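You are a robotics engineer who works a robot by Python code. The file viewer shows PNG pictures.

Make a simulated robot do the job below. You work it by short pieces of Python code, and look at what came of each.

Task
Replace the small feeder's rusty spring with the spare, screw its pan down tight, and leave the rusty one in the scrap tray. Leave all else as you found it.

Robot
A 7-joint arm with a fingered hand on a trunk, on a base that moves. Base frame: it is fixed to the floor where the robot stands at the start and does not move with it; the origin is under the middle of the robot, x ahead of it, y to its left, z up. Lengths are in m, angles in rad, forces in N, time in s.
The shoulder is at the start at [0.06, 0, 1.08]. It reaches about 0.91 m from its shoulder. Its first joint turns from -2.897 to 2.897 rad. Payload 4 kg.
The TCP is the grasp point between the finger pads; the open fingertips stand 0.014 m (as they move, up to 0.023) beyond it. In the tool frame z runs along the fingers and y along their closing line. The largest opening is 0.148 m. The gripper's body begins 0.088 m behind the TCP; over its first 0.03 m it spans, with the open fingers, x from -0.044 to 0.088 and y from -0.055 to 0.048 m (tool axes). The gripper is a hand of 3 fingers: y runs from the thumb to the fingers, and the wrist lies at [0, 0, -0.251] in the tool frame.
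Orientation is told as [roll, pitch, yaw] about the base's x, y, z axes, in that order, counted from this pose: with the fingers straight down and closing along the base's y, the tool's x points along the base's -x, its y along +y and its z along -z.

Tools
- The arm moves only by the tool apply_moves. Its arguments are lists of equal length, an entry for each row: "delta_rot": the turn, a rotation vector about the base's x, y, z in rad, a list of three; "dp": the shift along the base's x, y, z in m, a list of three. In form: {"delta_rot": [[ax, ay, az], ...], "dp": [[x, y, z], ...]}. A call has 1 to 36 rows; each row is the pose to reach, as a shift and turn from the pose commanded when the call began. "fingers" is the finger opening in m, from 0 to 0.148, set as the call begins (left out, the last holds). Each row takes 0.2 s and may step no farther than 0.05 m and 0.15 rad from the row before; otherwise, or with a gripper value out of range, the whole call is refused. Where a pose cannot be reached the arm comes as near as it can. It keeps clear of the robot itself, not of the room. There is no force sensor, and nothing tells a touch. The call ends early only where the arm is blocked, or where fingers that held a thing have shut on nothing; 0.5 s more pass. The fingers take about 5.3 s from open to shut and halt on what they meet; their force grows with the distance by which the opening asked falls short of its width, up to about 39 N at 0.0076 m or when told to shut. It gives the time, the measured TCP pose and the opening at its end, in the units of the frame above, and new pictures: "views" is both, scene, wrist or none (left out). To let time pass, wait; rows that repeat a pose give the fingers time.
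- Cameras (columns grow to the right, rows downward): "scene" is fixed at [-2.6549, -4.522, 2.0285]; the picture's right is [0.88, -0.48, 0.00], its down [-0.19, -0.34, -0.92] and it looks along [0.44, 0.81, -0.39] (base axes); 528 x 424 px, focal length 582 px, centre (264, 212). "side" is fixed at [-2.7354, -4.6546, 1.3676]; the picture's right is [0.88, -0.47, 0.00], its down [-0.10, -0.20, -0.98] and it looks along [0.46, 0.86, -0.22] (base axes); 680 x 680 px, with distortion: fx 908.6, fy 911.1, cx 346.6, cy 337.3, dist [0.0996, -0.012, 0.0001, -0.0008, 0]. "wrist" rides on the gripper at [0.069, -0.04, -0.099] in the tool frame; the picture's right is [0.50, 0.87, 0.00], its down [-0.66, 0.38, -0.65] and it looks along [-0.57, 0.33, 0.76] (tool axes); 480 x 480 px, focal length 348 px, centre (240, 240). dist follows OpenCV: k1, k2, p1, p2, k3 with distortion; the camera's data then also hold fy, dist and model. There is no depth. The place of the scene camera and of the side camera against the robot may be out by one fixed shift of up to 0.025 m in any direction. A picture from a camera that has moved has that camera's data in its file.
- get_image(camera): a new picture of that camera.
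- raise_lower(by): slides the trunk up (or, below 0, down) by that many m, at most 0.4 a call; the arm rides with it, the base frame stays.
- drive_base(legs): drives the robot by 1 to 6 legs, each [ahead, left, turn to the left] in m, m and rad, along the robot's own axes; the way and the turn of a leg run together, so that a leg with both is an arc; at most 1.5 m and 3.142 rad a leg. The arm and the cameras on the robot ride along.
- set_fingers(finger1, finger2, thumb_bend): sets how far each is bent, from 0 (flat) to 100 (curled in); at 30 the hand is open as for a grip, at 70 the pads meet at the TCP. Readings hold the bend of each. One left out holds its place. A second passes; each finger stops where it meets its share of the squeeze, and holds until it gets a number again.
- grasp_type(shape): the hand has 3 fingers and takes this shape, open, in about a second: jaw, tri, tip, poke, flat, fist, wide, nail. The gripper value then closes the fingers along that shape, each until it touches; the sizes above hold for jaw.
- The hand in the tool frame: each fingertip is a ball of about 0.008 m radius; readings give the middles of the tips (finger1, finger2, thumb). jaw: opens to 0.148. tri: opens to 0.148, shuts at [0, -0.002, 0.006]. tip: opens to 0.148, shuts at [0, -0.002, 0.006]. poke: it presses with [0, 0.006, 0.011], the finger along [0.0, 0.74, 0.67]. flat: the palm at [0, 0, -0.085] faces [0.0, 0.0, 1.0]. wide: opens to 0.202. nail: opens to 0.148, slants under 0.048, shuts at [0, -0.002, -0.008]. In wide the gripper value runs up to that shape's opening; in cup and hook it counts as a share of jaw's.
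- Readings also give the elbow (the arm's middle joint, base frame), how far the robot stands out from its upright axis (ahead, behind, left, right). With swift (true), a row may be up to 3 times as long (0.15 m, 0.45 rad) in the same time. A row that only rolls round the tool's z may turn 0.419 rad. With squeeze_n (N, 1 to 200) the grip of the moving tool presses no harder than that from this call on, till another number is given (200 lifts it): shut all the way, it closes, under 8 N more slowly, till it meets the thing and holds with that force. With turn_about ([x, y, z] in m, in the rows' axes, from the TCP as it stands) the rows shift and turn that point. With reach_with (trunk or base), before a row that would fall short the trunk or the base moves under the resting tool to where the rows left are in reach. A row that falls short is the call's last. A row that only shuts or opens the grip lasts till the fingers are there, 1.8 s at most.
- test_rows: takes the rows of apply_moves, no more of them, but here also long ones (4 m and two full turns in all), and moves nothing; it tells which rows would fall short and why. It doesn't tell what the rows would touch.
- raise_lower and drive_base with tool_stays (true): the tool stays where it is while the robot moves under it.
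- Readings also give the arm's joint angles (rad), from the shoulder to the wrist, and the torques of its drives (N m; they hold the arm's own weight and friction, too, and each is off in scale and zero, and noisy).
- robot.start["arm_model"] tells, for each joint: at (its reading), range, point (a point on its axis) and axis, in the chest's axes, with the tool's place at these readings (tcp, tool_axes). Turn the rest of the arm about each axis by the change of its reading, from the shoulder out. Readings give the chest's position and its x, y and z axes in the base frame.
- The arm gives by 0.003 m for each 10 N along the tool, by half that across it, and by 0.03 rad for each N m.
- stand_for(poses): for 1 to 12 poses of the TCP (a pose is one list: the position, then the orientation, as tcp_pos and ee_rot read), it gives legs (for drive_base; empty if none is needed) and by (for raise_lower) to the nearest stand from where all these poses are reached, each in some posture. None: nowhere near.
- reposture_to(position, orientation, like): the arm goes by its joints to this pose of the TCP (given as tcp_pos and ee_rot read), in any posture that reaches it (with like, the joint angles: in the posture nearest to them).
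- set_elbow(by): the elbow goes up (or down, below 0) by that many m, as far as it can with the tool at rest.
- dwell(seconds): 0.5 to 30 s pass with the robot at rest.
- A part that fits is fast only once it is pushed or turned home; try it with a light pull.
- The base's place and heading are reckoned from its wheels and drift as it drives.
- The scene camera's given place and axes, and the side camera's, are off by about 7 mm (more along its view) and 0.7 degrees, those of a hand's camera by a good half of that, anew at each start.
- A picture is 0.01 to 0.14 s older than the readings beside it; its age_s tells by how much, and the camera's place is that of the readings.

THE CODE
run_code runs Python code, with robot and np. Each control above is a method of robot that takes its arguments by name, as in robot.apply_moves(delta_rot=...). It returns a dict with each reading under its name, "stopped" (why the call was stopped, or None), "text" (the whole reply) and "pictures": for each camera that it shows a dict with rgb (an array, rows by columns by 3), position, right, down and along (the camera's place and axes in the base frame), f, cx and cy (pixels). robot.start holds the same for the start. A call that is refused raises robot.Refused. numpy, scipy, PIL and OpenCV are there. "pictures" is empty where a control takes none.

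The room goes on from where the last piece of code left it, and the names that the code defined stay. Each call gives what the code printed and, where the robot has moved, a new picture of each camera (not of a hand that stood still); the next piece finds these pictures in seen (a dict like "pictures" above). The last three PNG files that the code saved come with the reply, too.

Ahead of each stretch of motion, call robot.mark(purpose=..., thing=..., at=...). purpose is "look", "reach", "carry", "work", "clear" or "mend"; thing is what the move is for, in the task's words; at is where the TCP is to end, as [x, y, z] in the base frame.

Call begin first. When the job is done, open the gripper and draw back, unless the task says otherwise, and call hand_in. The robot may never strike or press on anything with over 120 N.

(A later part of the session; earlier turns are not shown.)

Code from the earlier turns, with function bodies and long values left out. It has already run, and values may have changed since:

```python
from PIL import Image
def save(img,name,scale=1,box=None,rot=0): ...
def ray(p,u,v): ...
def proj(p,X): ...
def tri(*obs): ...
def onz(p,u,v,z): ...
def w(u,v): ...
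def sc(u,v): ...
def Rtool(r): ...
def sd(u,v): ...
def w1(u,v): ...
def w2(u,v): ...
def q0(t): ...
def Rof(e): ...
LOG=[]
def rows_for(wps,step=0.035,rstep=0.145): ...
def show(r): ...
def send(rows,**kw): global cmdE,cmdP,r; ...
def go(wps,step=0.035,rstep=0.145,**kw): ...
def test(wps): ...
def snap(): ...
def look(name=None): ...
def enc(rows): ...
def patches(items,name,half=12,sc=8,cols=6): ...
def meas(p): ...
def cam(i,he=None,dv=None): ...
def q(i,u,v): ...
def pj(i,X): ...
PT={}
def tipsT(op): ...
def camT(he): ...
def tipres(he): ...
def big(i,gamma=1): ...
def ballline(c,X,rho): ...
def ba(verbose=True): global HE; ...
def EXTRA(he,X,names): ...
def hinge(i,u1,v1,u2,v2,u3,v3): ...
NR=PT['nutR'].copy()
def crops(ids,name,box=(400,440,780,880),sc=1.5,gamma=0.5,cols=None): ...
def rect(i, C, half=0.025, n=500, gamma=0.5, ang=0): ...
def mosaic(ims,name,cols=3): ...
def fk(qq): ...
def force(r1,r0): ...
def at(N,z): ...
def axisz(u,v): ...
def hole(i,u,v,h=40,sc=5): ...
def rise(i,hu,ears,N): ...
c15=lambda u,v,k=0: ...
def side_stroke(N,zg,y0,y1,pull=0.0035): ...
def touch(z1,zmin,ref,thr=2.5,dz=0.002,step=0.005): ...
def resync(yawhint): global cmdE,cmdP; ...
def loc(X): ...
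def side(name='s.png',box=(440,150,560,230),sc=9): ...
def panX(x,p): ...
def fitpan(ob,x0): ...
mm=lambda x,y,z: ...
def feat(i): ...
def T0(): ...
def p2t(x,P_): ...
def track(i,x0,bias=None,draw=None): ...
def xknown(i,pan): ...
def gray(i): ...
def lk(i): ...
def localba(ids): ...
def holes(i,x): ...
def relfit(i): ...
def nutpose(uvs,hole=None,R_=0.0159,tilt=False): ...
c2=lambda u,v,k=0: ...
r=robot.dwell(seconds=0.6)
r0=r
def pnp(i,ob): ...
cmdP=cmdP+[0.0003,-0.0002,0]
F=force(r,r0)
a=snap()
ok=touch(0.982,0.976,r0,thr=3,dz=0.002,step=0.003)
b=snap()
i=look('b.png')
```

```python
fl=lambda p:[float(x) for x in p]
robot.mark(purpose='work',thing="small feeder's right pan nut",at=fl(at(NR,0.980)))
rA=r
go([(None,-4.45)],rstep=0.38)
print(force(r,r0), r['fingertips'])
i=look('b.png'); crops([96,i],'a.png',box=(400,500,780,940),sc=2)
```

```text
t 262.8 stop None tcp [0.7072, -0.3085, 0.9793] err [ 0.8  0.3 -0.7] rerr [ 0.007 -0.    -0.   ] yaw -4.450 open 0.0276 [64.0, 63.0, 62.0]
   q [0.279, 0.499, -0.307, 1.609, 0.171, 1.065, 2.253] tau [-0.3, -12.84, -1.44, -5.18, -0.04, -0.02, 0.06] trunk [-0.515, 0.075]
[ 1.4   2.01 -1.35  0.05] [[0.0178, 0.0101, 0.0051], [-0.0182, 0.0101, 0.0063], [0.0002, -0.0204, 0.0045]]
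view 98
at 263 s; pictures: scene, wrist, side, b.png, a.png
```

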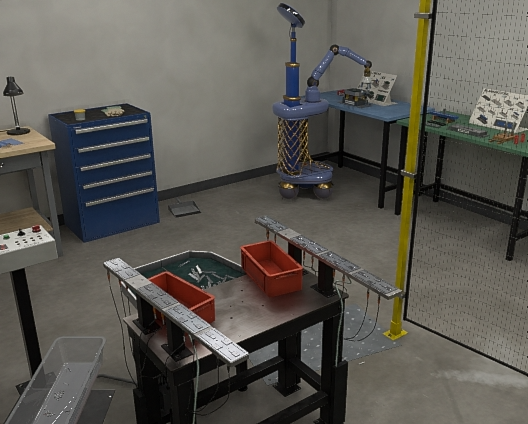

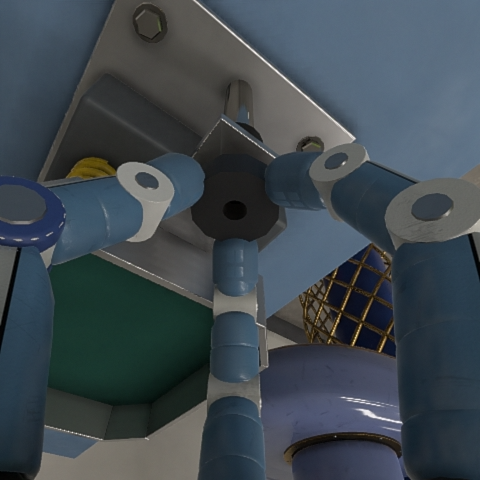

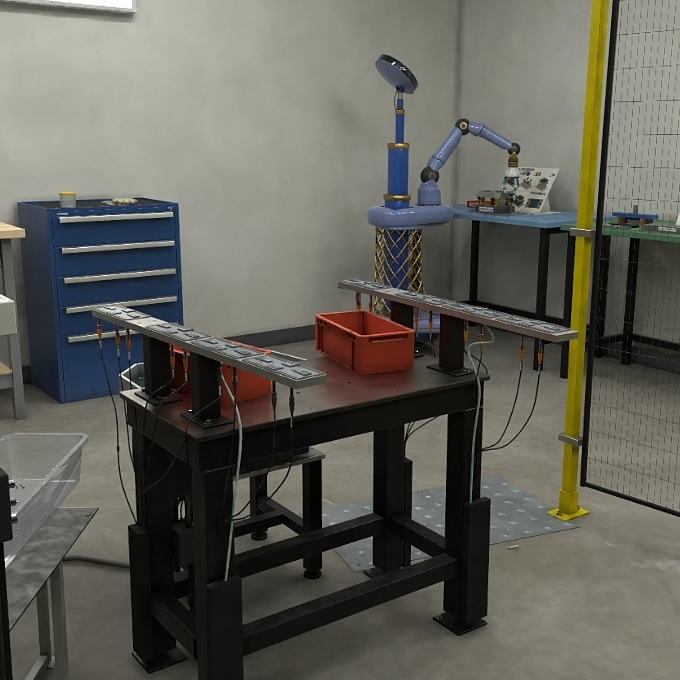

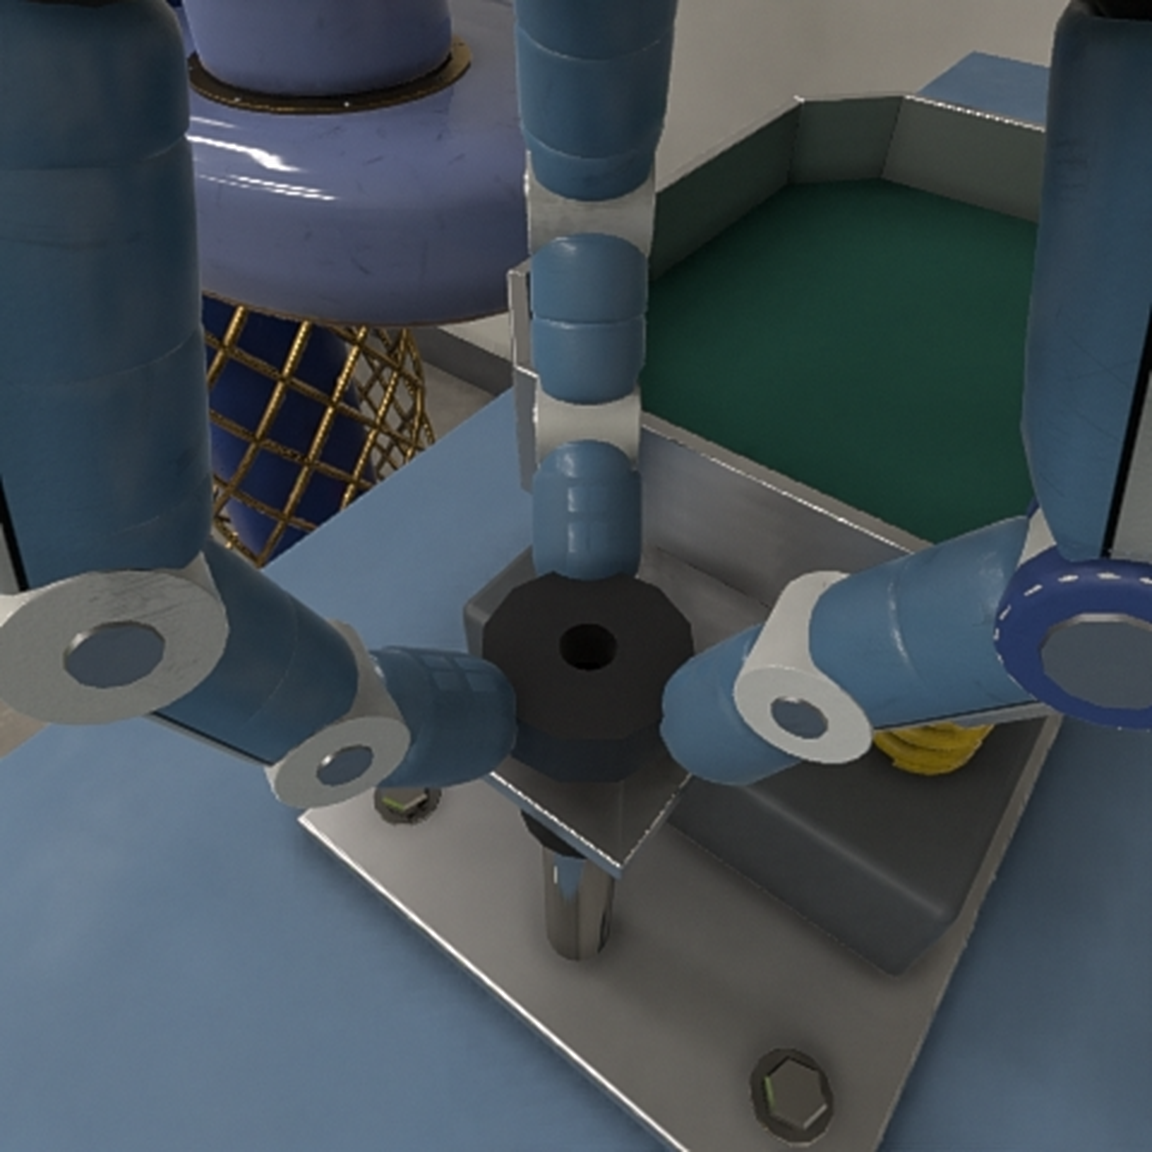

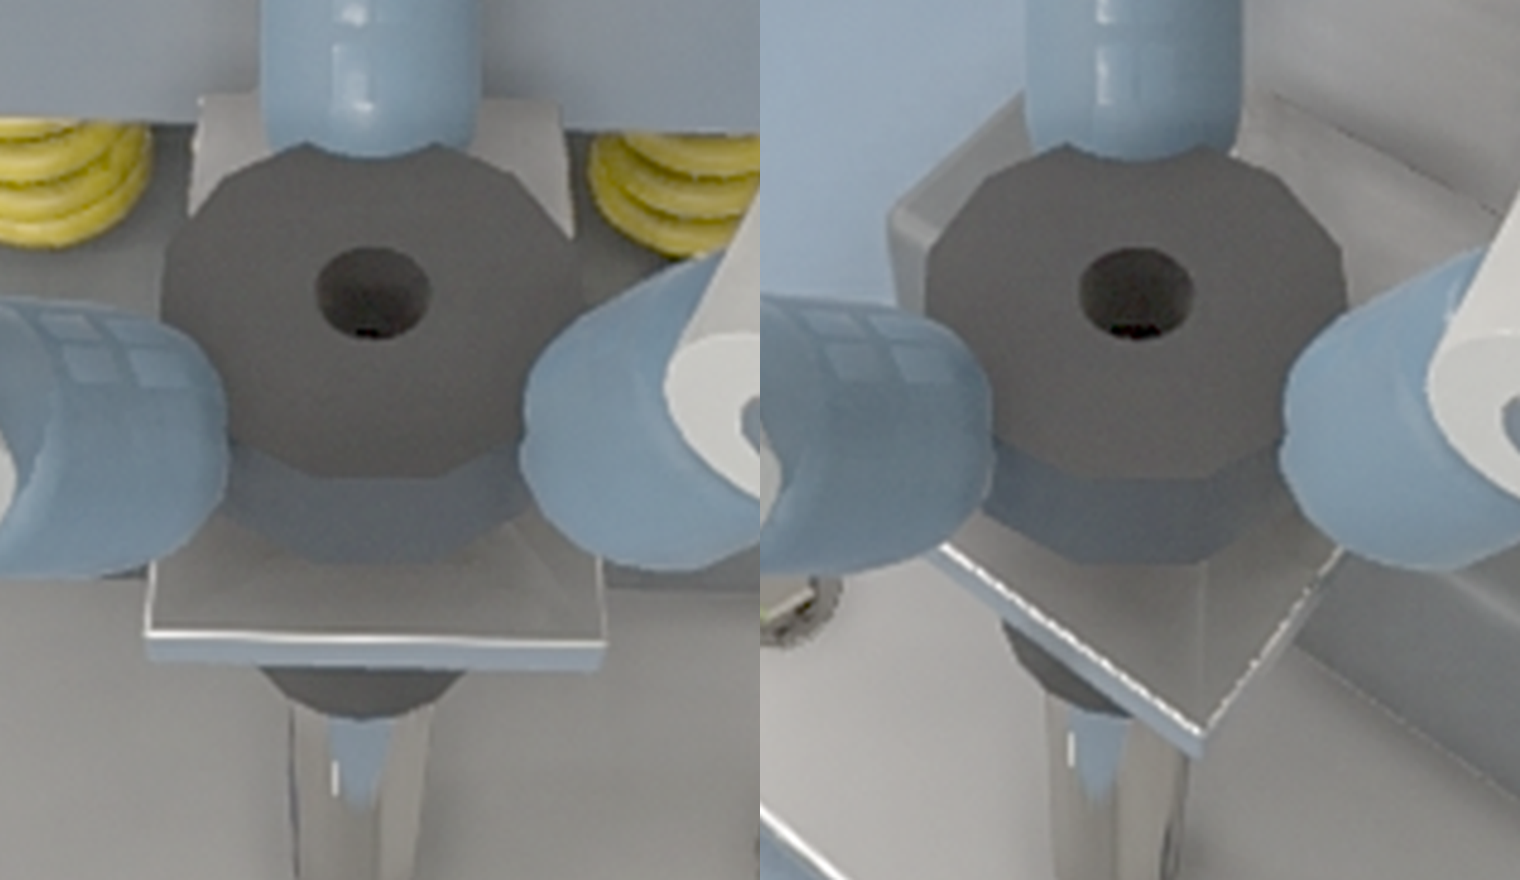

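```python
print(PT['eFR'],PT['eBR'])
print(rise(96,c2(373,293),{'eBR':c2(605,638)},NR), rise(96,c2(373,293),{'eFR':c2(145,632)},NR))
print(rise(98,c2(1137,293,1),{'eBR':c2(1203,735,1)},NR))
im=Image.new('RGB',(1200,400))
for k,j in enumerate([95,97,98]): im.paste(hole(j,587,648),(400*k,0))
im.save('a.png')
for n,L in enumerate(LOG[:60]): print(n,np.round(L[0],4),np.round(L[1][2],3),L[2]['t'],L[2]['tcp_pos'],L[2]['opening'],L[2]['joint torques'])
```

```text
[ 0.69094507 -0.32657862  0.95546605] [ 0.72604477 -0.32198923  0.95548074]
(array([-0.98, -0.11,  4.78]), array([0.8, 0.7, 0. ])) (array([-0.51, -0.06,  5.2 ]), array([0.4, 0.3, 0. ]))
(array([-0.4 , -0.37,  4.71]), array([ 1.2, -0.3,  0. ]))
0 [ 0.65  -0.344  1.1  ] -1.2 4.3 [0.6515, -0.3435, 1.1012] 0.0483 [0.33, -11.31, 1.25, -5.22, 0.12, -0.08, 0.0]
1 [ 0.695 -0.314  1.07 ] -2.4 6.8 [0.6947, -0.3138, 1.0701] 0.0554 [-0.57, -12.33, 0.63, -5.56, 0.08, 0.06, 0.05]
2 [ 0.707 -0.307  1.045] -3.5 8.9 [0.7066, -0.3068, 1.0443] 0.0554 [0.36, -12.64, 0.1, -5.71, 0.02, -0.11, -0.01]
3 [ 0.7067 -0.3091  1.012 ] -4.85 11.2 [0.7065, -0.3075, 1.0114] 0.042 [0.47, -13.06, -0.77, -5.63, 0.02, 0.03, -0.02]
4 [ 0.7064 -0.3088  0.9765] -4.42 12.8 [0.7067, -0.3097, 0.9754] 0.0383 [0.05, -13.48, -0.44, -4.97, 0.07, -0.11, 0.03]
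5 [ 0.7064 -0.3088  0.9765] -4.42 14.7 [0.7066, -0.3096, 0.9751] 0.0273 [1.52, -16.23, -1.46, -6.73, -0.39, -0.3, 0.02]
6 [ 0.7064 -0.3088  0.9768] -3.64 16.3 [0.7071, -0.3098, 0.975] 0.0274 [1.5, -16.3, -0.4, -7.1, -0.42, -0.39, -0.03]
7 [ 0.7064 -0.3088  0.993 ] -3.64 18.1 [0.7074, -0.3095, 0.9945] 0.0331 [-0.02, -13.07, 0.21, -5.45, 0.06, 0.03, 0.03]
8 [ 0.7064 -0.3088  0.993 ] -5.0 19.5 [0.7069, -0.3091, 0.9942] 0.0251 [0.25, -13.03, -0.46, -5.42, -0.03, -0.01, -0.01]
9 [ 0.7064 -0.3088  0.9835] -5.0 20.5 [0.7051, -0.3097, 0.9855] 0.0251 [-0.07, -13.1, -0.69, -4.57, 0.0, 0.08, 0.03]
10 [ 0.7064 -0.3088  0.9805] -5.0 21.1 [0.7066, -0.3088, 0.9829] 0.026 [-0.03, -10.44, -0.66, -3.13, 0.05, 0.12, -0.01]
11 [ 0.7064 -0.3088  0.9805] -2.644 22.9 [0.706, -0.3085, 0.9831] 0.0254 [0.78, -11.56, 0.74, -4.11, -0.06, -0.12, -0.03]
12 [ 0.7064 -0.3088  0.9805] 1.02 25.4 [0.7078, -0.3081, 0.9823] 0.025 [-0.12, -10.83, 3.94, -3.4, -0.18, -0.27, -0.01]
13 [ 0.7064 -0.3088  0.982 ] -4.74 29.6 [0.7065, -0.3102, 0.986] 0.0259 [0.38, -10.89, -0.45, -3.97, -0.02, -0.1, -0.02]
14 [ 0.7064 -0.3088  0.982 ] 1.28 33.4 [0.7069, -0.3104, 0.9855] 0.0271 [0.62, -11.4, 3.93, -2.84, -0.25, -0.15, -0.02]
15 [ 0.7064 -0.3088  0.9835] -5.0 37.9 [0.7072, -0.3092, 0.9871] 0.0255 [-0.34, -12.09, -0.43, -4.08, 0.09, 0.2, 0.05]
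16 [ 0.7064 -0.3088  0.9835] 1.28 41.8 [0.7084, -0.3086, 0.9866] 0.0258 [-0.21, -11.73, 4.63, -3.56, -0.22, -0.57, 0.04]
17 [ 0.7064 -0.3088  0.995 ] 1.28 43.0 [0.7093, -0.3095, 0.9956] 0.0243 [0.06, -12.84, 5.1, -3.52, -0.02, -0.11, 0.05]
18 [ 0.7064 -0.3088  0.995 ] -4.45 46.3 [0.7067, -0.3103, 0.995] 0.0367 [0.42, -13.03, -0.08, -5.46, 0.05, 0.03, 0.01]
19 [ 0.7064 -0.3088  0.981 ] -4.45 47.2 [0.7072, -0.3088, 0.9817] 0.0367 [-0.01, -13.42, -0.03, -4.96, 0.03, -0.14, 0.01]
20 [ 0.7064 -0.3088  0.981 ] -4.45 48.5 [0.7081, -0.3095, 0.9819] 0.0274 [0.0, -14.33, -0.15, -5.27, -0.01, 0.38, 0.0]
21 [ 0.7064 -0.3088  0.984 ] -4.45 49.0 [0.708, -0.3095, 0.9823] 0.0274 [-0.2, -16.54, -0.18, -6.08, 0.12, 0.71, -0.04]
22 [ 0.7064 -0.3088  0.984 ] 1.28 52.7 [0.7072, -0.3097, 0.9838] 0.0262 [-0.33, -14.78, 7.55, -5.28, 0.21, -0.53, -0.03]
23 [ 0.7064 -0.3088  0.9885] 1.28 54.0 [0.7077, -0.3081, 0.9879] 0.0372 [0.0, -13.03, 5.27, -3.9, 0.06, 0.02, -0.02]
24 [ 0.7064 -0.3088  0.9815] -4.45 57.5 [0.7076, -0.3088, 0.9815] 0.0356 [-0.16, -13.79, 0.14, -4.92, -0.01, -0.13, -0.02]
25 [ 0.7064 -0.3088  0.9815] -4.45 58.7 [0.7076, -0.3086, 0.9811] 0.0263 [0.09, -13.87, -0.15, -5.7, -0.03, 0.09, 0.02]
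26 [ 0.7064 -0.3088  0.9855] 1.28 62.4 [0.7086, -0.309, 0.9847] 0.0263 [-0.04, -13.4, 5.04, -3.86, -0.03, 0.02, 0.07]
27 [ 0.7064 -0.3088  0.99  ] 1.28 63.2 [0.7083, -0.3088, 0.9899] 0.0251 [0.14, -13.29, 5.34, -3.88, 0.09, 0.05, 0.03]
28 [ 0.7064 -0.3088  1.025 ] 1.28 64.5 [0.7078, -0.3091, 1.0239] 0.0252 [-0.36, -12.39, 4.98, -4.14, 0.06, 0.04, 0.01]
29 [ 0.65  -0.44   0.886] -1.3 68.8 [0.651, -0.4402, 0.8855] 0.0262 [-0.26, -15.97, 2.81, -4.35, -0.02, -0.06, 0.04]
30 [ 0.65  -0.44   0.874] -1.3 69.7 [0.6515, -0.4407, 0.8733] 0.0262 [0.02, -15.89, 2.99, -3.98, 0.0, -0.05, 0.04]
31 [ 0.65  -0.44   0.872] -1.3 70.4 [0.6519, -0.4411, 0.8738] 0.0262 [-0.26, -15.09, 2.86, -4.31, 0.0, -0.09, 0.04]
32 [ 0.65 -0.44  0.87] -1.3 70.9 [0.6506, -0.4397, 0.8716] 0.0262 [-0.09, -14.39, 2.61, -3.46, 0.06, -0.09, 0.01]
33 [ 0.65 -0.44  0.9 ] -1.3 72.2 [0.6514, -0.4413, 0.9016] 0.0418 [-0.16, -14.6, 2.81, -4.65, 0.09, 0.09, -0.02]
34 [ 0.6716 -0.0393  1.04  ] -2.3 75.5 [0.6718, -0.0401, 1.0414] 0.0418 [0.17, -7.89, 1.21, -4.94, 0.11, -0.1, 0.04]
35 [ 0.6716 -0.0393  1.002 ] -3.38 77.4 [0.6738, -0.0392, 1.0013] 0.0376 [-0.02, -9.33, 1.01, -4.76, 0.09, -0.12, -0.02]
36 [ 0.6722 -0.0387  0.9765] -3.38 78.5 [0.6735, -0.0368, 0.9777] 0.0376 [-0.35, -8.68, 0.8, -4.58, -0.02, -0.12, 0.07]
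37 [ 0.6722 -0.0387  0.9765] -3.38 80.3 [0.6713, -0.0372, 0.9761] 0.027 [0.04, -11.34, 1.22, -6.57, 0.16, -0.13, 0.01]
38 [ 0.6722 -0.0387  0.9765] -2.6 81.9 [0.6709, -0.0373, 0.9761] 0.0268 [1.2, -10.72, 1.24, -7.73, -0.59, -0.61, -0.01]
39 [ 0.6722 -0.0387  0.991 ] -2.6 84.4 [0.6721, -0.0398, 0.9927] 0.0326 [-0.23, -8.29, 1.28, -4.68, 0.06, -0.1, 0.03]
40 [ 0.6722 -0.0387  0.98  ] -3.1 86.3 [0.6725, -0.0378, 0.9831] 0.026 [0.11, -5.98, 0.85, -2.79, 0.23, -0.16, -0.01]
41 [ 0.6722 -0.0387  0.98  ] 1.85 89.3 [0.6721, -0.0374, 0.9816] 0.0257 [-0.89, -9.49, 5.63, -2.38, 0.14, -0.25, 0.0]
42 [ 0.6722 -0.0387  0.9815] -4.43 94.2 [0.6726, -0.0397, 0.9846] 0.0244 [-0.56, -6.83, 0.1, -2.87, 0.1, -0.29, 0.05]
43 [ 0.6722 -0.0387  0.9815] 1.85 98.1 [0.673, -0.0385, 0.9824] 0.0267 [-0.11, -7.51, 3.85, -2.96, 0.0, -0.24, -0.02]
44 [ 0.6722 -0.0387  0.9828] -4.43 102.5 [0.672, -0.0388, 0.9838] 0.0244 [-0.41, -6.51, -0.09, -2.9, 0.03, -0.32, 0.04]
45 [ 0.6722 -0.0387  0.9828] 1.85 106.2 [0.6725, -0.0383, 0.9839] 0.0244 [-0.49, -7.27, 3.56, -2.83, 0.21, -0.53, -0.04]
46 [ 0.6722 -0.0387  0.984 ] -4.43 107.0 [0.6724, -0.0379, 0.9918] 0.0236 [-0.31, -8.74, 3.9, -4.35, 0.05, 0.08, -0.01]
47 [ 0.6722 -0.0387  0.99  ] 1.7 107.7 [0.6719, -0.0401, 0.9914] 0.0361 [0.23, -8.65, 4.24, -4.4, 0.02, -0.01, -0.02]
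48 [ 0.6722 -0.0387  0.981 ] -3.4 111.0 [0.6726, -0.0377, 0.9819] 0.0366 [-0.08, -10.03, 0.73, -4.6, 0.01, -0.09, -0.02]
49 [ 0.6722 -0.0387  0.981 ] -3.4 112.4 [0.6726, -0.0377, 0.9814] 0.0282 [0.0, -10.31, 0.48, -5.13, 0.03, 0.09, 0.0]
50 [ 0.6722 -0.0387  0.9845] 1.95 115.8 [0.6715, -0.0394, 0.9887] 0.0254 [-0.13, -7.49, 3.66, -3.91, -0.32, -0.73, -0.03]
51 [ 0.6722 -0.0387  0.989 ] 1.95 117.3 [0.6741, -0.0384, 0.99] 0.0367 [-0.1, -8.68, 4.44, -3.82, 0.0, -0.07, 0.05]
52 [ 0.6722 -0.0387  0.98  ] -3.4 120.7 [0.6721, -0.039, 0.9804] 0.0363 [0.39, -10.12, 0.47, -4.7, 0.13, -0.11, -0.01]
53 [ 0.6722 -0.0387  0.98  ] -3.4 122.0 [0.672, -0.0391, 0.98] 0.0277 [-0.13, -9.86, 0.52, -4.84, 0.15, -0.02, 0.05]
54 [ 0.6722 -0.0387  0.981 ] -0.2 124.5 [0.6724, -0.0387, 0.9809] 0.0282 [-0.16, -8.76, 1.68, -5.01, -0.01, 0.04, 0.04]
55 [ 0.6722 -0.0387  0.985 ] -0.2 125.2 [0.6719, -0.0387, 0.9857] 0.0282 [-0.09, -8.07, 2.01, -4.87, 0.03, 0.04, 0.04]
56 [ 0.6722 -0.0387  1.025 ] -0.2 126.5 [0.6727, -0.04, 1.0257] 0.0282 [-0.29, -7.41, 1.79, -5.35, 0.13, 0.08, 0.06]
57 [0.745 0.075 0.888] -0.6 128.6 [0.7452, 0.0741, 0.8883] 0.0282 [0.57, -14.64, 2.94, -3.91, 0.0, 0.0, 0.03]
58 [0.745  0.075  0.8725] -0.6 129.9 [0.7455, 0.0742, 0.873] 0.028 [0.35, -14.22, 3.04, -3.82, 0.0, -0.07, -0.01]
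59 [0.745  0.075  0.8705] -0.6 130.3 [0.7446, 0.0756, 0.8701] 0.028 [-0.16, -14.66, 3.02, -3.72, 0.05, -0.05, 0.02]
at 263 s; pictures: a.png
```

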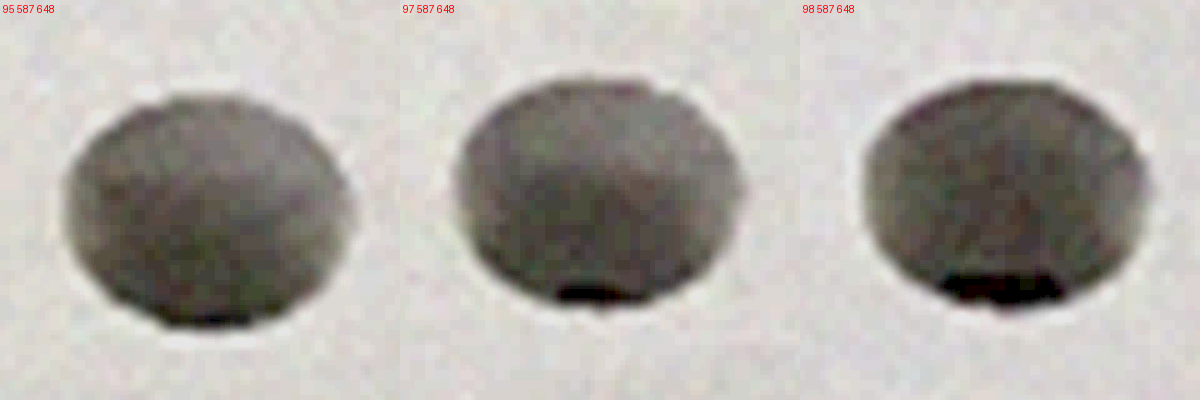

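```python
robot.mark(purpose='work',thing="small feeder's right pan nut",at=fl(at(NR,0.984)))
go([(at(NR,0.981),None,0.0005),(at(NR,0.995),None,0.004)],fingers=0.034)
rfree=r
go([(None,1.28)],rstep=0.412,fingers=0.025)
rfree=r; print(r['fingertips'])
a=snap()
go([(at(NR,0.984),None,0.004)])
print(force(r,rfree),r['fingertips'])
b=snap(); crops([a,b],'a.png',box=(400,500,780,940),sc=2)
```

```text
t 264.8 stop None tcp [0.7075, -0.3076, 0.9937] err [ 1.1  1.2 -1.3] rerr [0.004 0.002 0.001] yaw -4.450 open 0.0349 [61.0, 61.0, 60.0]
   q [0.276, 0.482, -0.311, 1.59, 0.162, 1.101, 2.255] tau [-0.11, -13.73, -1.33, -5.44, 0.04, 0.02, 0.06] trunk [-0.515, 0.075]
t 268.1 stop None tcp [0.7074, -0.3092, 0.9953] err [ 1.  -0.4  0.3] rerr [-0.003  0.004  0.003] yaw 1.280 open 0.0254 [64.0, 64.0, 63.0]
   q [1.101, 0.613, 0.866, 1.59, -0.497, 1.175, -2.978] tau [-0.27, -12.36, 3.1, -5.01, 0.05, 0.0, 0.03] trunk [-0.515, 0.075]
[[0.0172, 0.0097, 0.0049], [-0.0165, 0.0105, 0.0052], [-0.0005, -0.0192, 0.0062]]
t 269.1 stop None tcp [0.7075, -0.31, 0.9869] err [ 1.1 -1.2  2.9] rerr [ 0.001 -0.001  0.001] yaw 1.280 open 0.026 [64.0, 64.0, 63.0]
   q [1.098, 0.623, 0.857, 1.6, -0.504, 1.155, -2.971] tau [0.78, -9.46, 1.54, -2.91, -0.25, -0.07, -0.01] trunk [-0.515, 0.075]
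[ 0.03  1.34  7.83 -0.04] [[0.0172, 0.0097, 0.0049], [-0.0171, 0.0098, 0.0048], [-0.0005, -0.0192, 0.0062]]
at 269 s; pictures: scene, wrist, side, a.png
```

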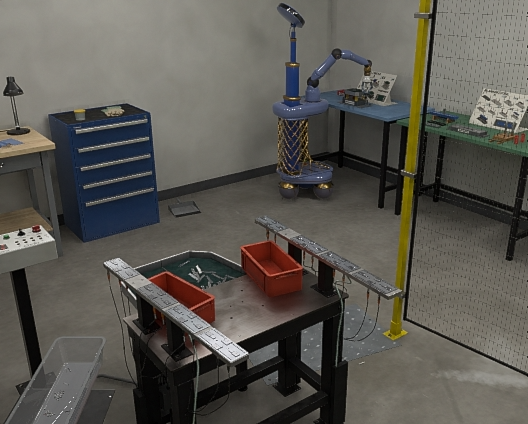

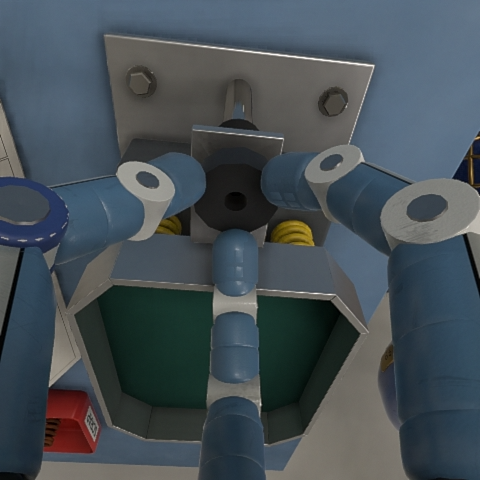

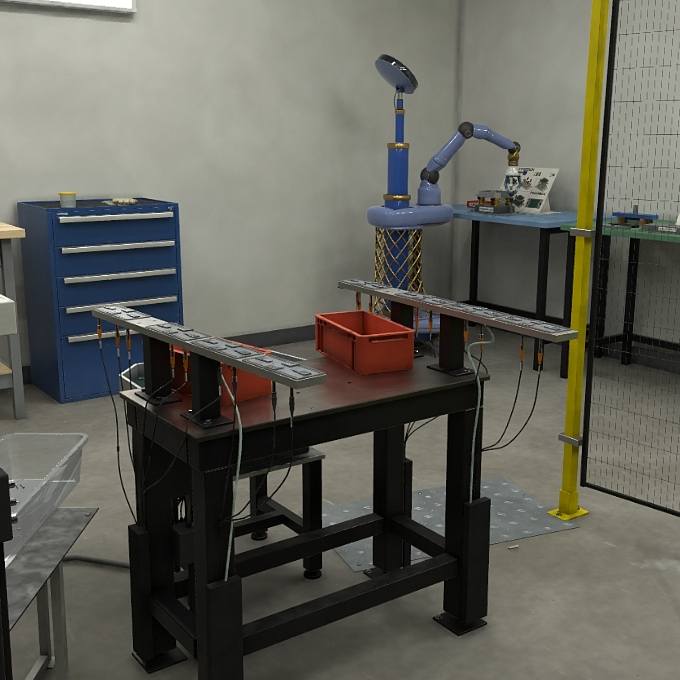

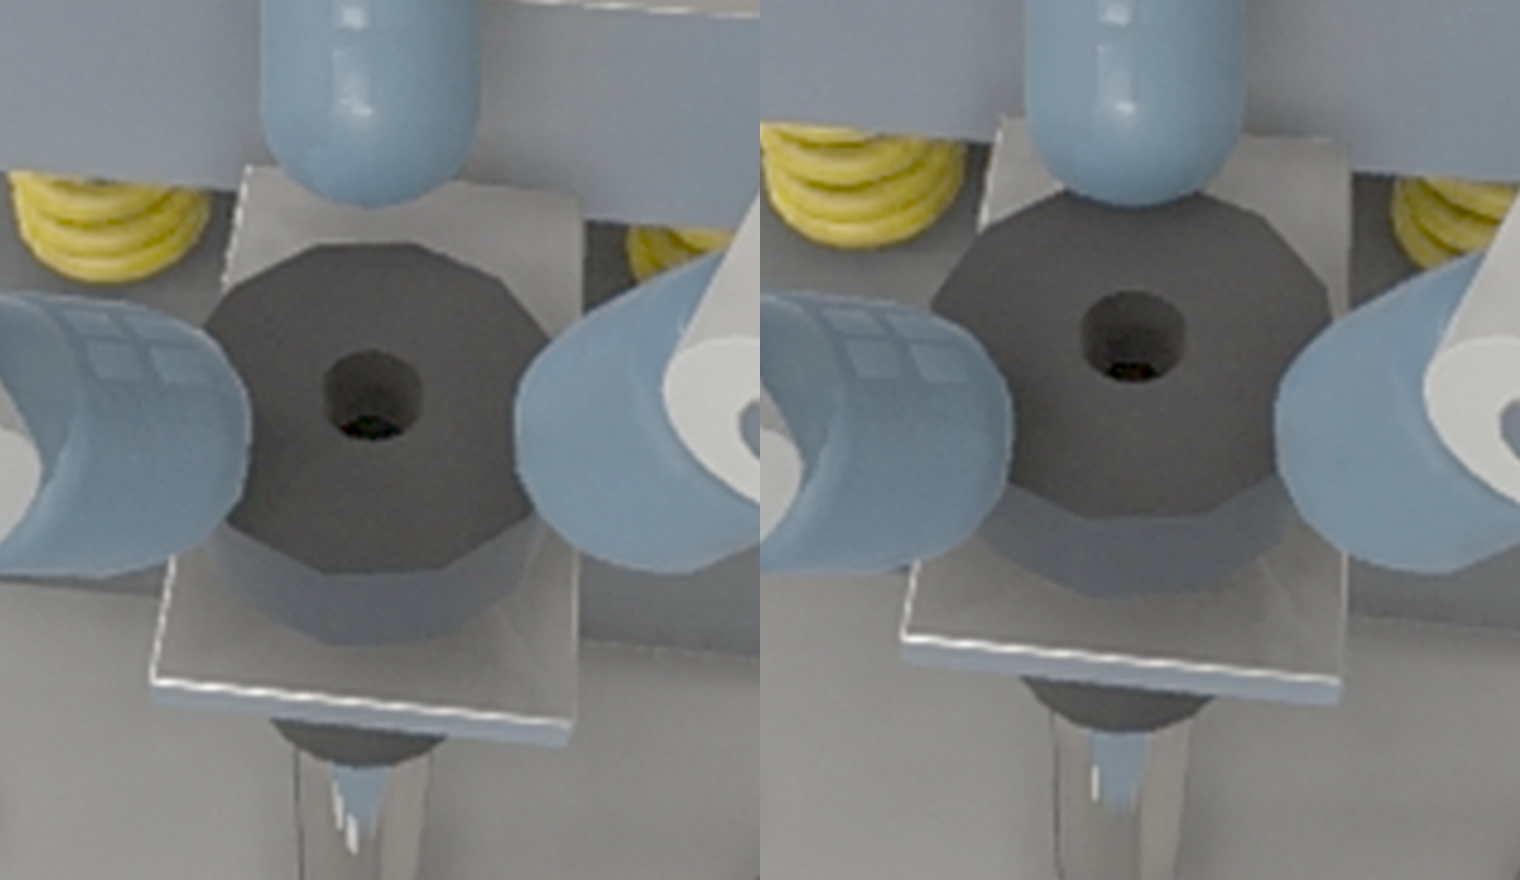

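```python
print(rise(a,c2(373,394),{'eFR':c2(151,679),'eBR':c2(573,721)},NR))
print(rise(b,c2(1133,336,1),{'eFR':c2(901,636,1),'eBR':c2(1340,681,1)},NR))
go([(None,-5.0)],rstep=0.38)
print(r['fingertips'])
c=snap(); crops([b,c],'a.png',box=(400,500,780,940),sc=2)
```

```text
(array([-0.66, -0.14,  4.45]), array([1.1, 0.9, 0. ]))
(array([-0.61, -0.12,  4.21]), array([1. , 0.1, 0. ]))
t 272.9 stop None tcp [0.7066, -0.3097, 0.9849] err [ 0.2 -0.9  0.9] rerr [ 0.    -0.002 -0.004] yaw -5.000 open 0.0242 [63.0, 63.0, 63.0]
   q [0.161, 0.513, -0.469, 1.609, 0.257, 1.079, 2.737] tau [0.13, -11.47, -2.37, -4.11, -0.25, 0.19, 0.06] trunk [-0.515, 0.075]
[[0.0175, 0.0111, 0.0066], [-0.0178, 0.0109, 0.0068], [-0.0001, -0.0201, 0.006]]
at 273 s; pictures: scene, wrist, side, a.png
```

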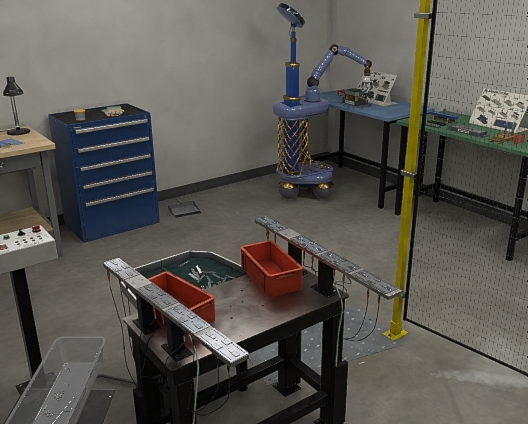

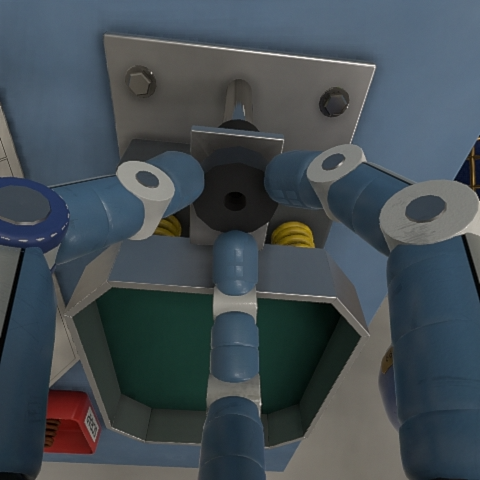

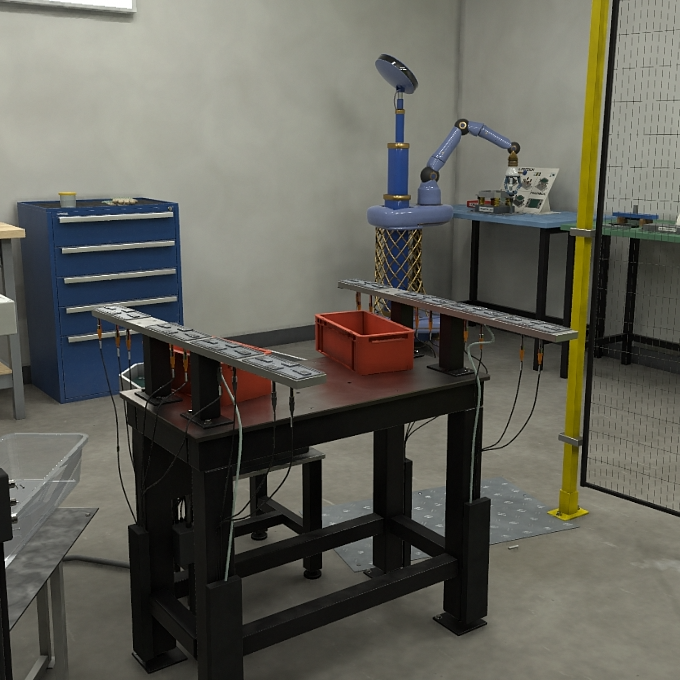

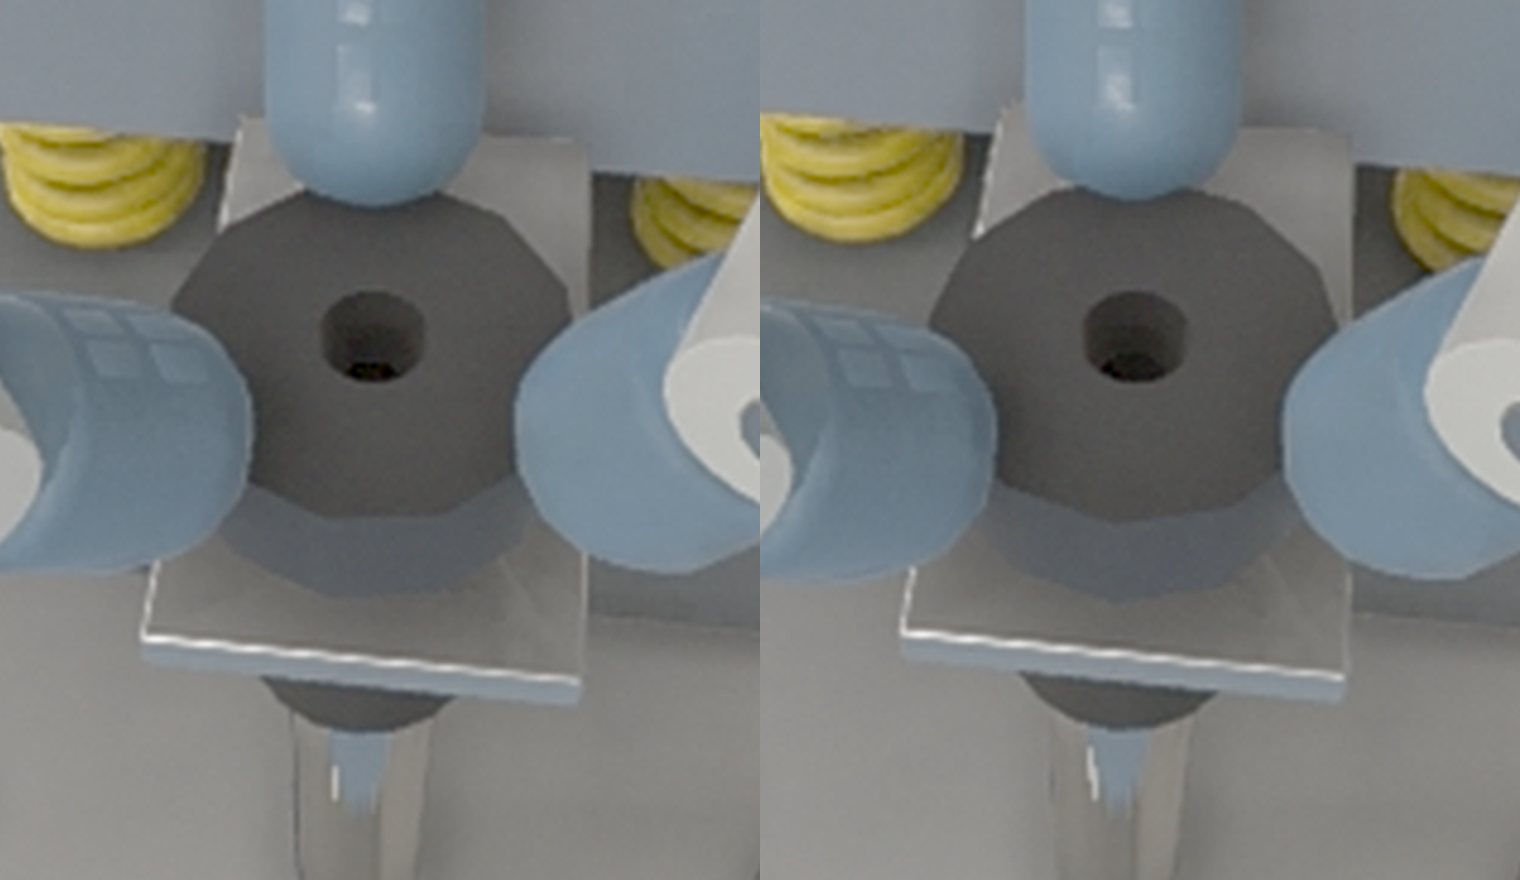

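```python
print(rise(c,c2(1136,336,1),{'eFR':c2(901,632,1),'eBR':c2(1345,678,1)},NR))
def cstroke(N,z,y0,y1,thing):
    global rfree
    robot.mark(purpose='work',thing=thing,at=fl(at(N,z)))
    go([(at(N,z+0.0105),None,0.005)],fingers=0.029)
    rfree=r
    i0=snap()
    rows=rows_for([(None,y0)],rstep=0.412)
    p=rows[-1][0];e=rows[-1][1]
    rows+=[(np.array(at(N,p[2]+(z-p[2])*k/3)),e.copy()) for k in (1,2,3)]
    send(rows,fingers=0.025)
    i1=snap()
    go([(None,y1)],rstep=0.38)
    print('F',force(r,rfree),r['fingertips'])
    return i0,i1,snap()
RN="small feeder's right pan nut";LN="small feeder's left pan nut"
ids=cstroke(NR,0.9825,1.28,-5.0,RN)
crops(ids[1:],'a.png',box=(400,500,780,940),sc=2)
```

```text
(array([-0.61, -0.11,  3.22]), array([ 0.6, -0.5,  0. ]))
t 273.8 stop None tcp [0.7061, -0.309, 0.9942] err [-0.3 -0.2  1.2] rerr [-0.001  0.    -0.004] yaw -5.000 open 0.0284 [63.0, 64.0, 62.0]
   q [0.157, 0.504, -0.475, 1.599, 0.25, 1.1, 2.742] tau [0.42, -12.82, -1.7, -5.31, 0.12, 0.02, -0.01] trunk [-0.515, 0.075]
t 277.8 stop None tcp [0.7081, -0.3085, 0.9854] err [1.7 0.3 2.9] rerr [ 0.002  0.001 -0.001] yaw 1.280 open 0.0258 [63.0, 64.0, 63.0]
   q [1.121, 0.646, 0.901, 1.599, -0.539, 1.168, -2.943] tau [-0.1, -9.89, 2.02, -3.24, -0.06, -0.12, 0.01] trunk [-0.515, 0.075]
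t 281.7 stop None tcp [0.7072, -0.3087, 0.9846] err [0.8 0.1 2.1] rerr [-0.001 -0.001 -0.   ] yaw -5.000 open 0.0248 [63.0, 63.0, 63.0]
   q [0.178, 0.511, -0.443, 1.611, 0.243, 1.073, 2.744] tau [-0.5, -10.27, -1.48, -3.34, 0.08, 0.32, 0.08] trunk [-0.515, 0.075]
F [ 0.97 -0.76  5.17  0.08] [[0.0178, 0.0095, 0.0061], [-0.0186, 0.0104, 0.0062], [0.0001, -0.0204, 0.0061]]
at 282 s; pictures: scene, wrist, side, a.png
```

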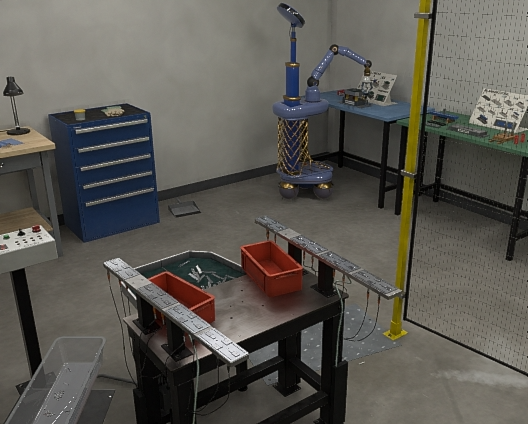

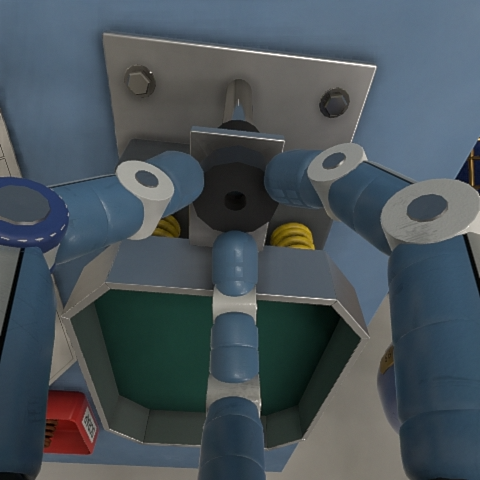

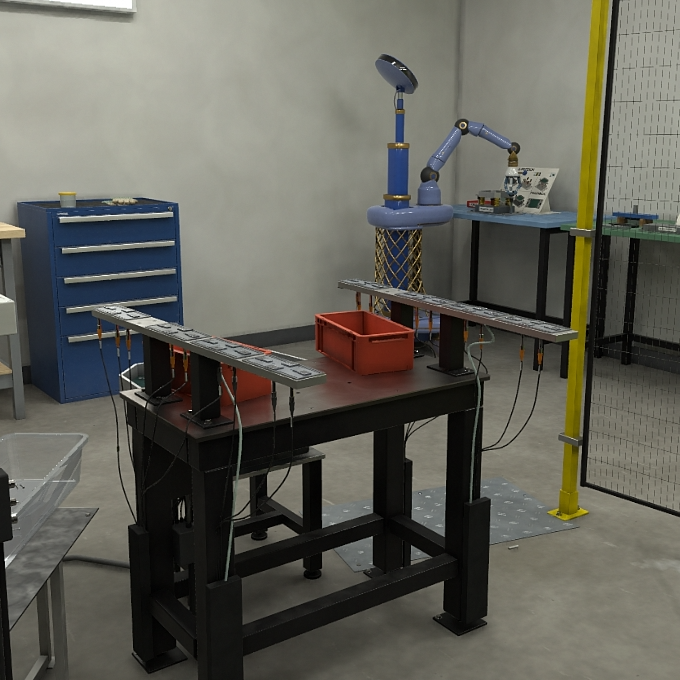

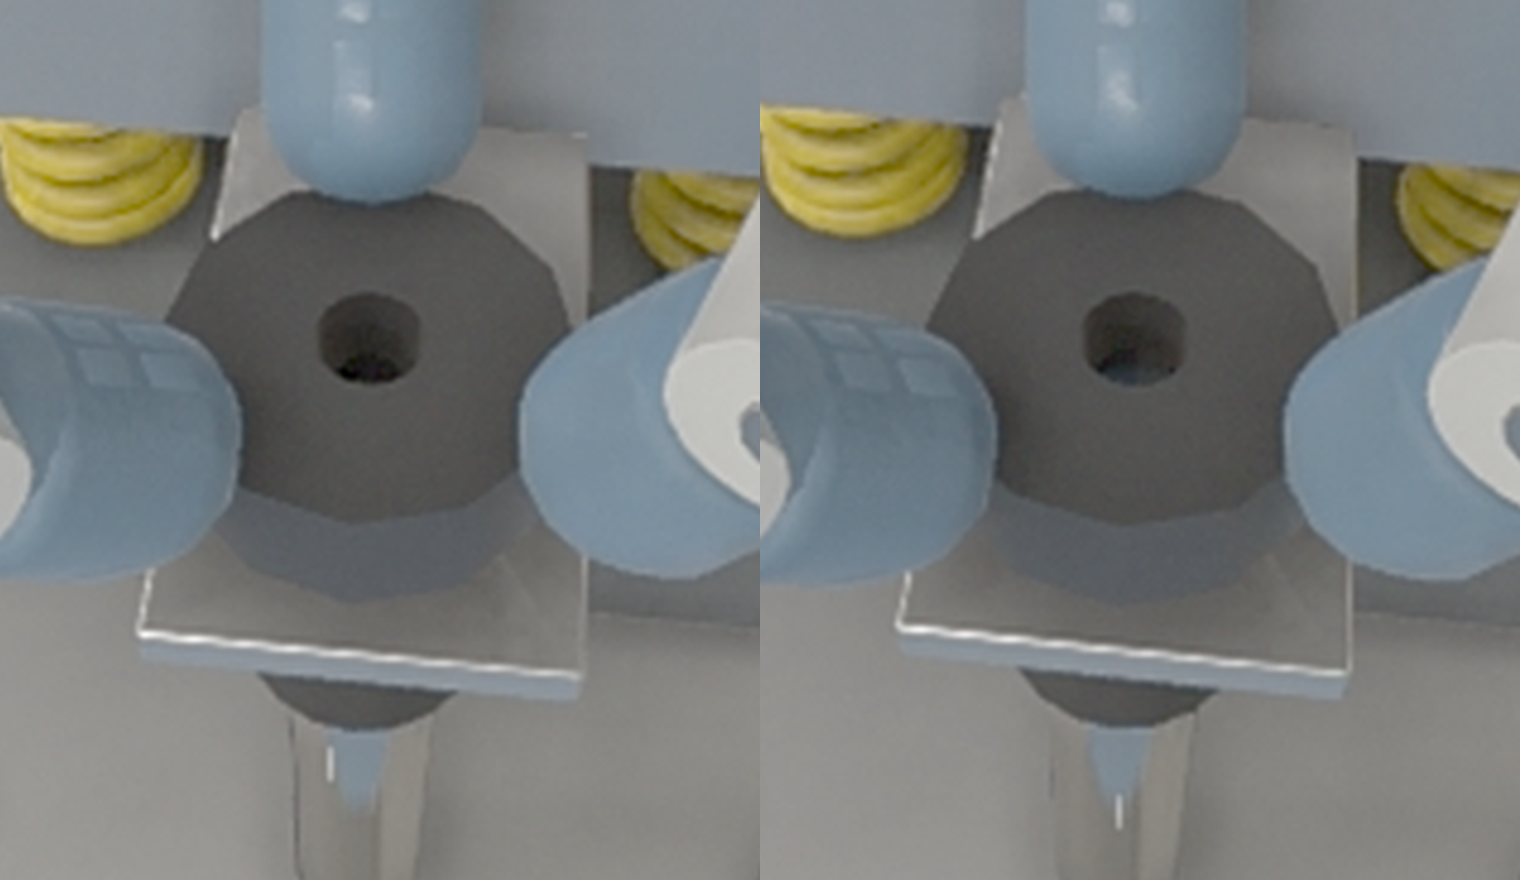

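```python
print(rise(ids[1],c2(369,338),{'eFR':c2(138,631),'eBR':c2(581,676)},NR))
print(rise(ids[2],c2(1135,338,1),{'eFR':c2(898,627,1),'eBR':c2(1348,673,1)},NR))
ids=cstroke(NR,0.9813,1.28,-5.0,RN)
crops(ids[1:],'a.png',box=(400,500,780,940),sc=2)
```

```text
(array([-0.76, -0.15,  2.78]), array([1.1, 1. , 0. ]))
(array([-0.72, -0.14,  2.16]), array([1. , 1.1, 0. ]))
t 282.6 stop None tcp [0.7069, -0.3071, 0.992] err [0.5 1.7 0.2] rerr [ 0.001  0.001 -0.002] yaw -5.000 open 0.0277 [63.0, 63.0, 63.0]
   q [0.175, 0.499, -0.45, 1.604, 0.237, 1.094, 2.751] tau [-0.03, -13.09, -1.85, -5.04, 0.09, 0.03, 0.04] trunk [-0.515, 0.075]
t 286.8 stop None tcp [0.7075, -0.3091, 0.9848] err [ 1.1 -0.3  3.5] rerr [-0.002  0.001 -0.   ] yaw 1.280 open 0.0253 [63.0, 63.0, 63.0]
   q [1.101, 0.627, 0.864, 1.609, -0.513, 1.147, -2.962] tau [0.1, -9.4, 1.76, -2.19, 0.1, -0.01, 0.02] trunk [-0.515, 0.075]
t 290.6 stop None tcp [0.7063, -0.3088, 0.983] err [-0.1 -0.   1.7] rerr [ 0.004 -0.004 -0.003] yaw -5.000 open 0.0271 [64.0, 63.0, 62.0]
   q [0.159, 0.515, -0.475, 1.616, 0.265, 1.072, 2.73] tau [-0.25, -12.49, -1.85, -5.28, 0.06, -0.06, 0.05] trunk [-0.515, 0.075]
F [-0.35  0.28  0.8   0.01] [[0.0178, 0.0091, 0.0051], [-0.0172, 0.011, 0.0061], [-0.0003, -0.0204, 0.005]]
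at 291 s; pictures: scene, wrist, side, a.png
```

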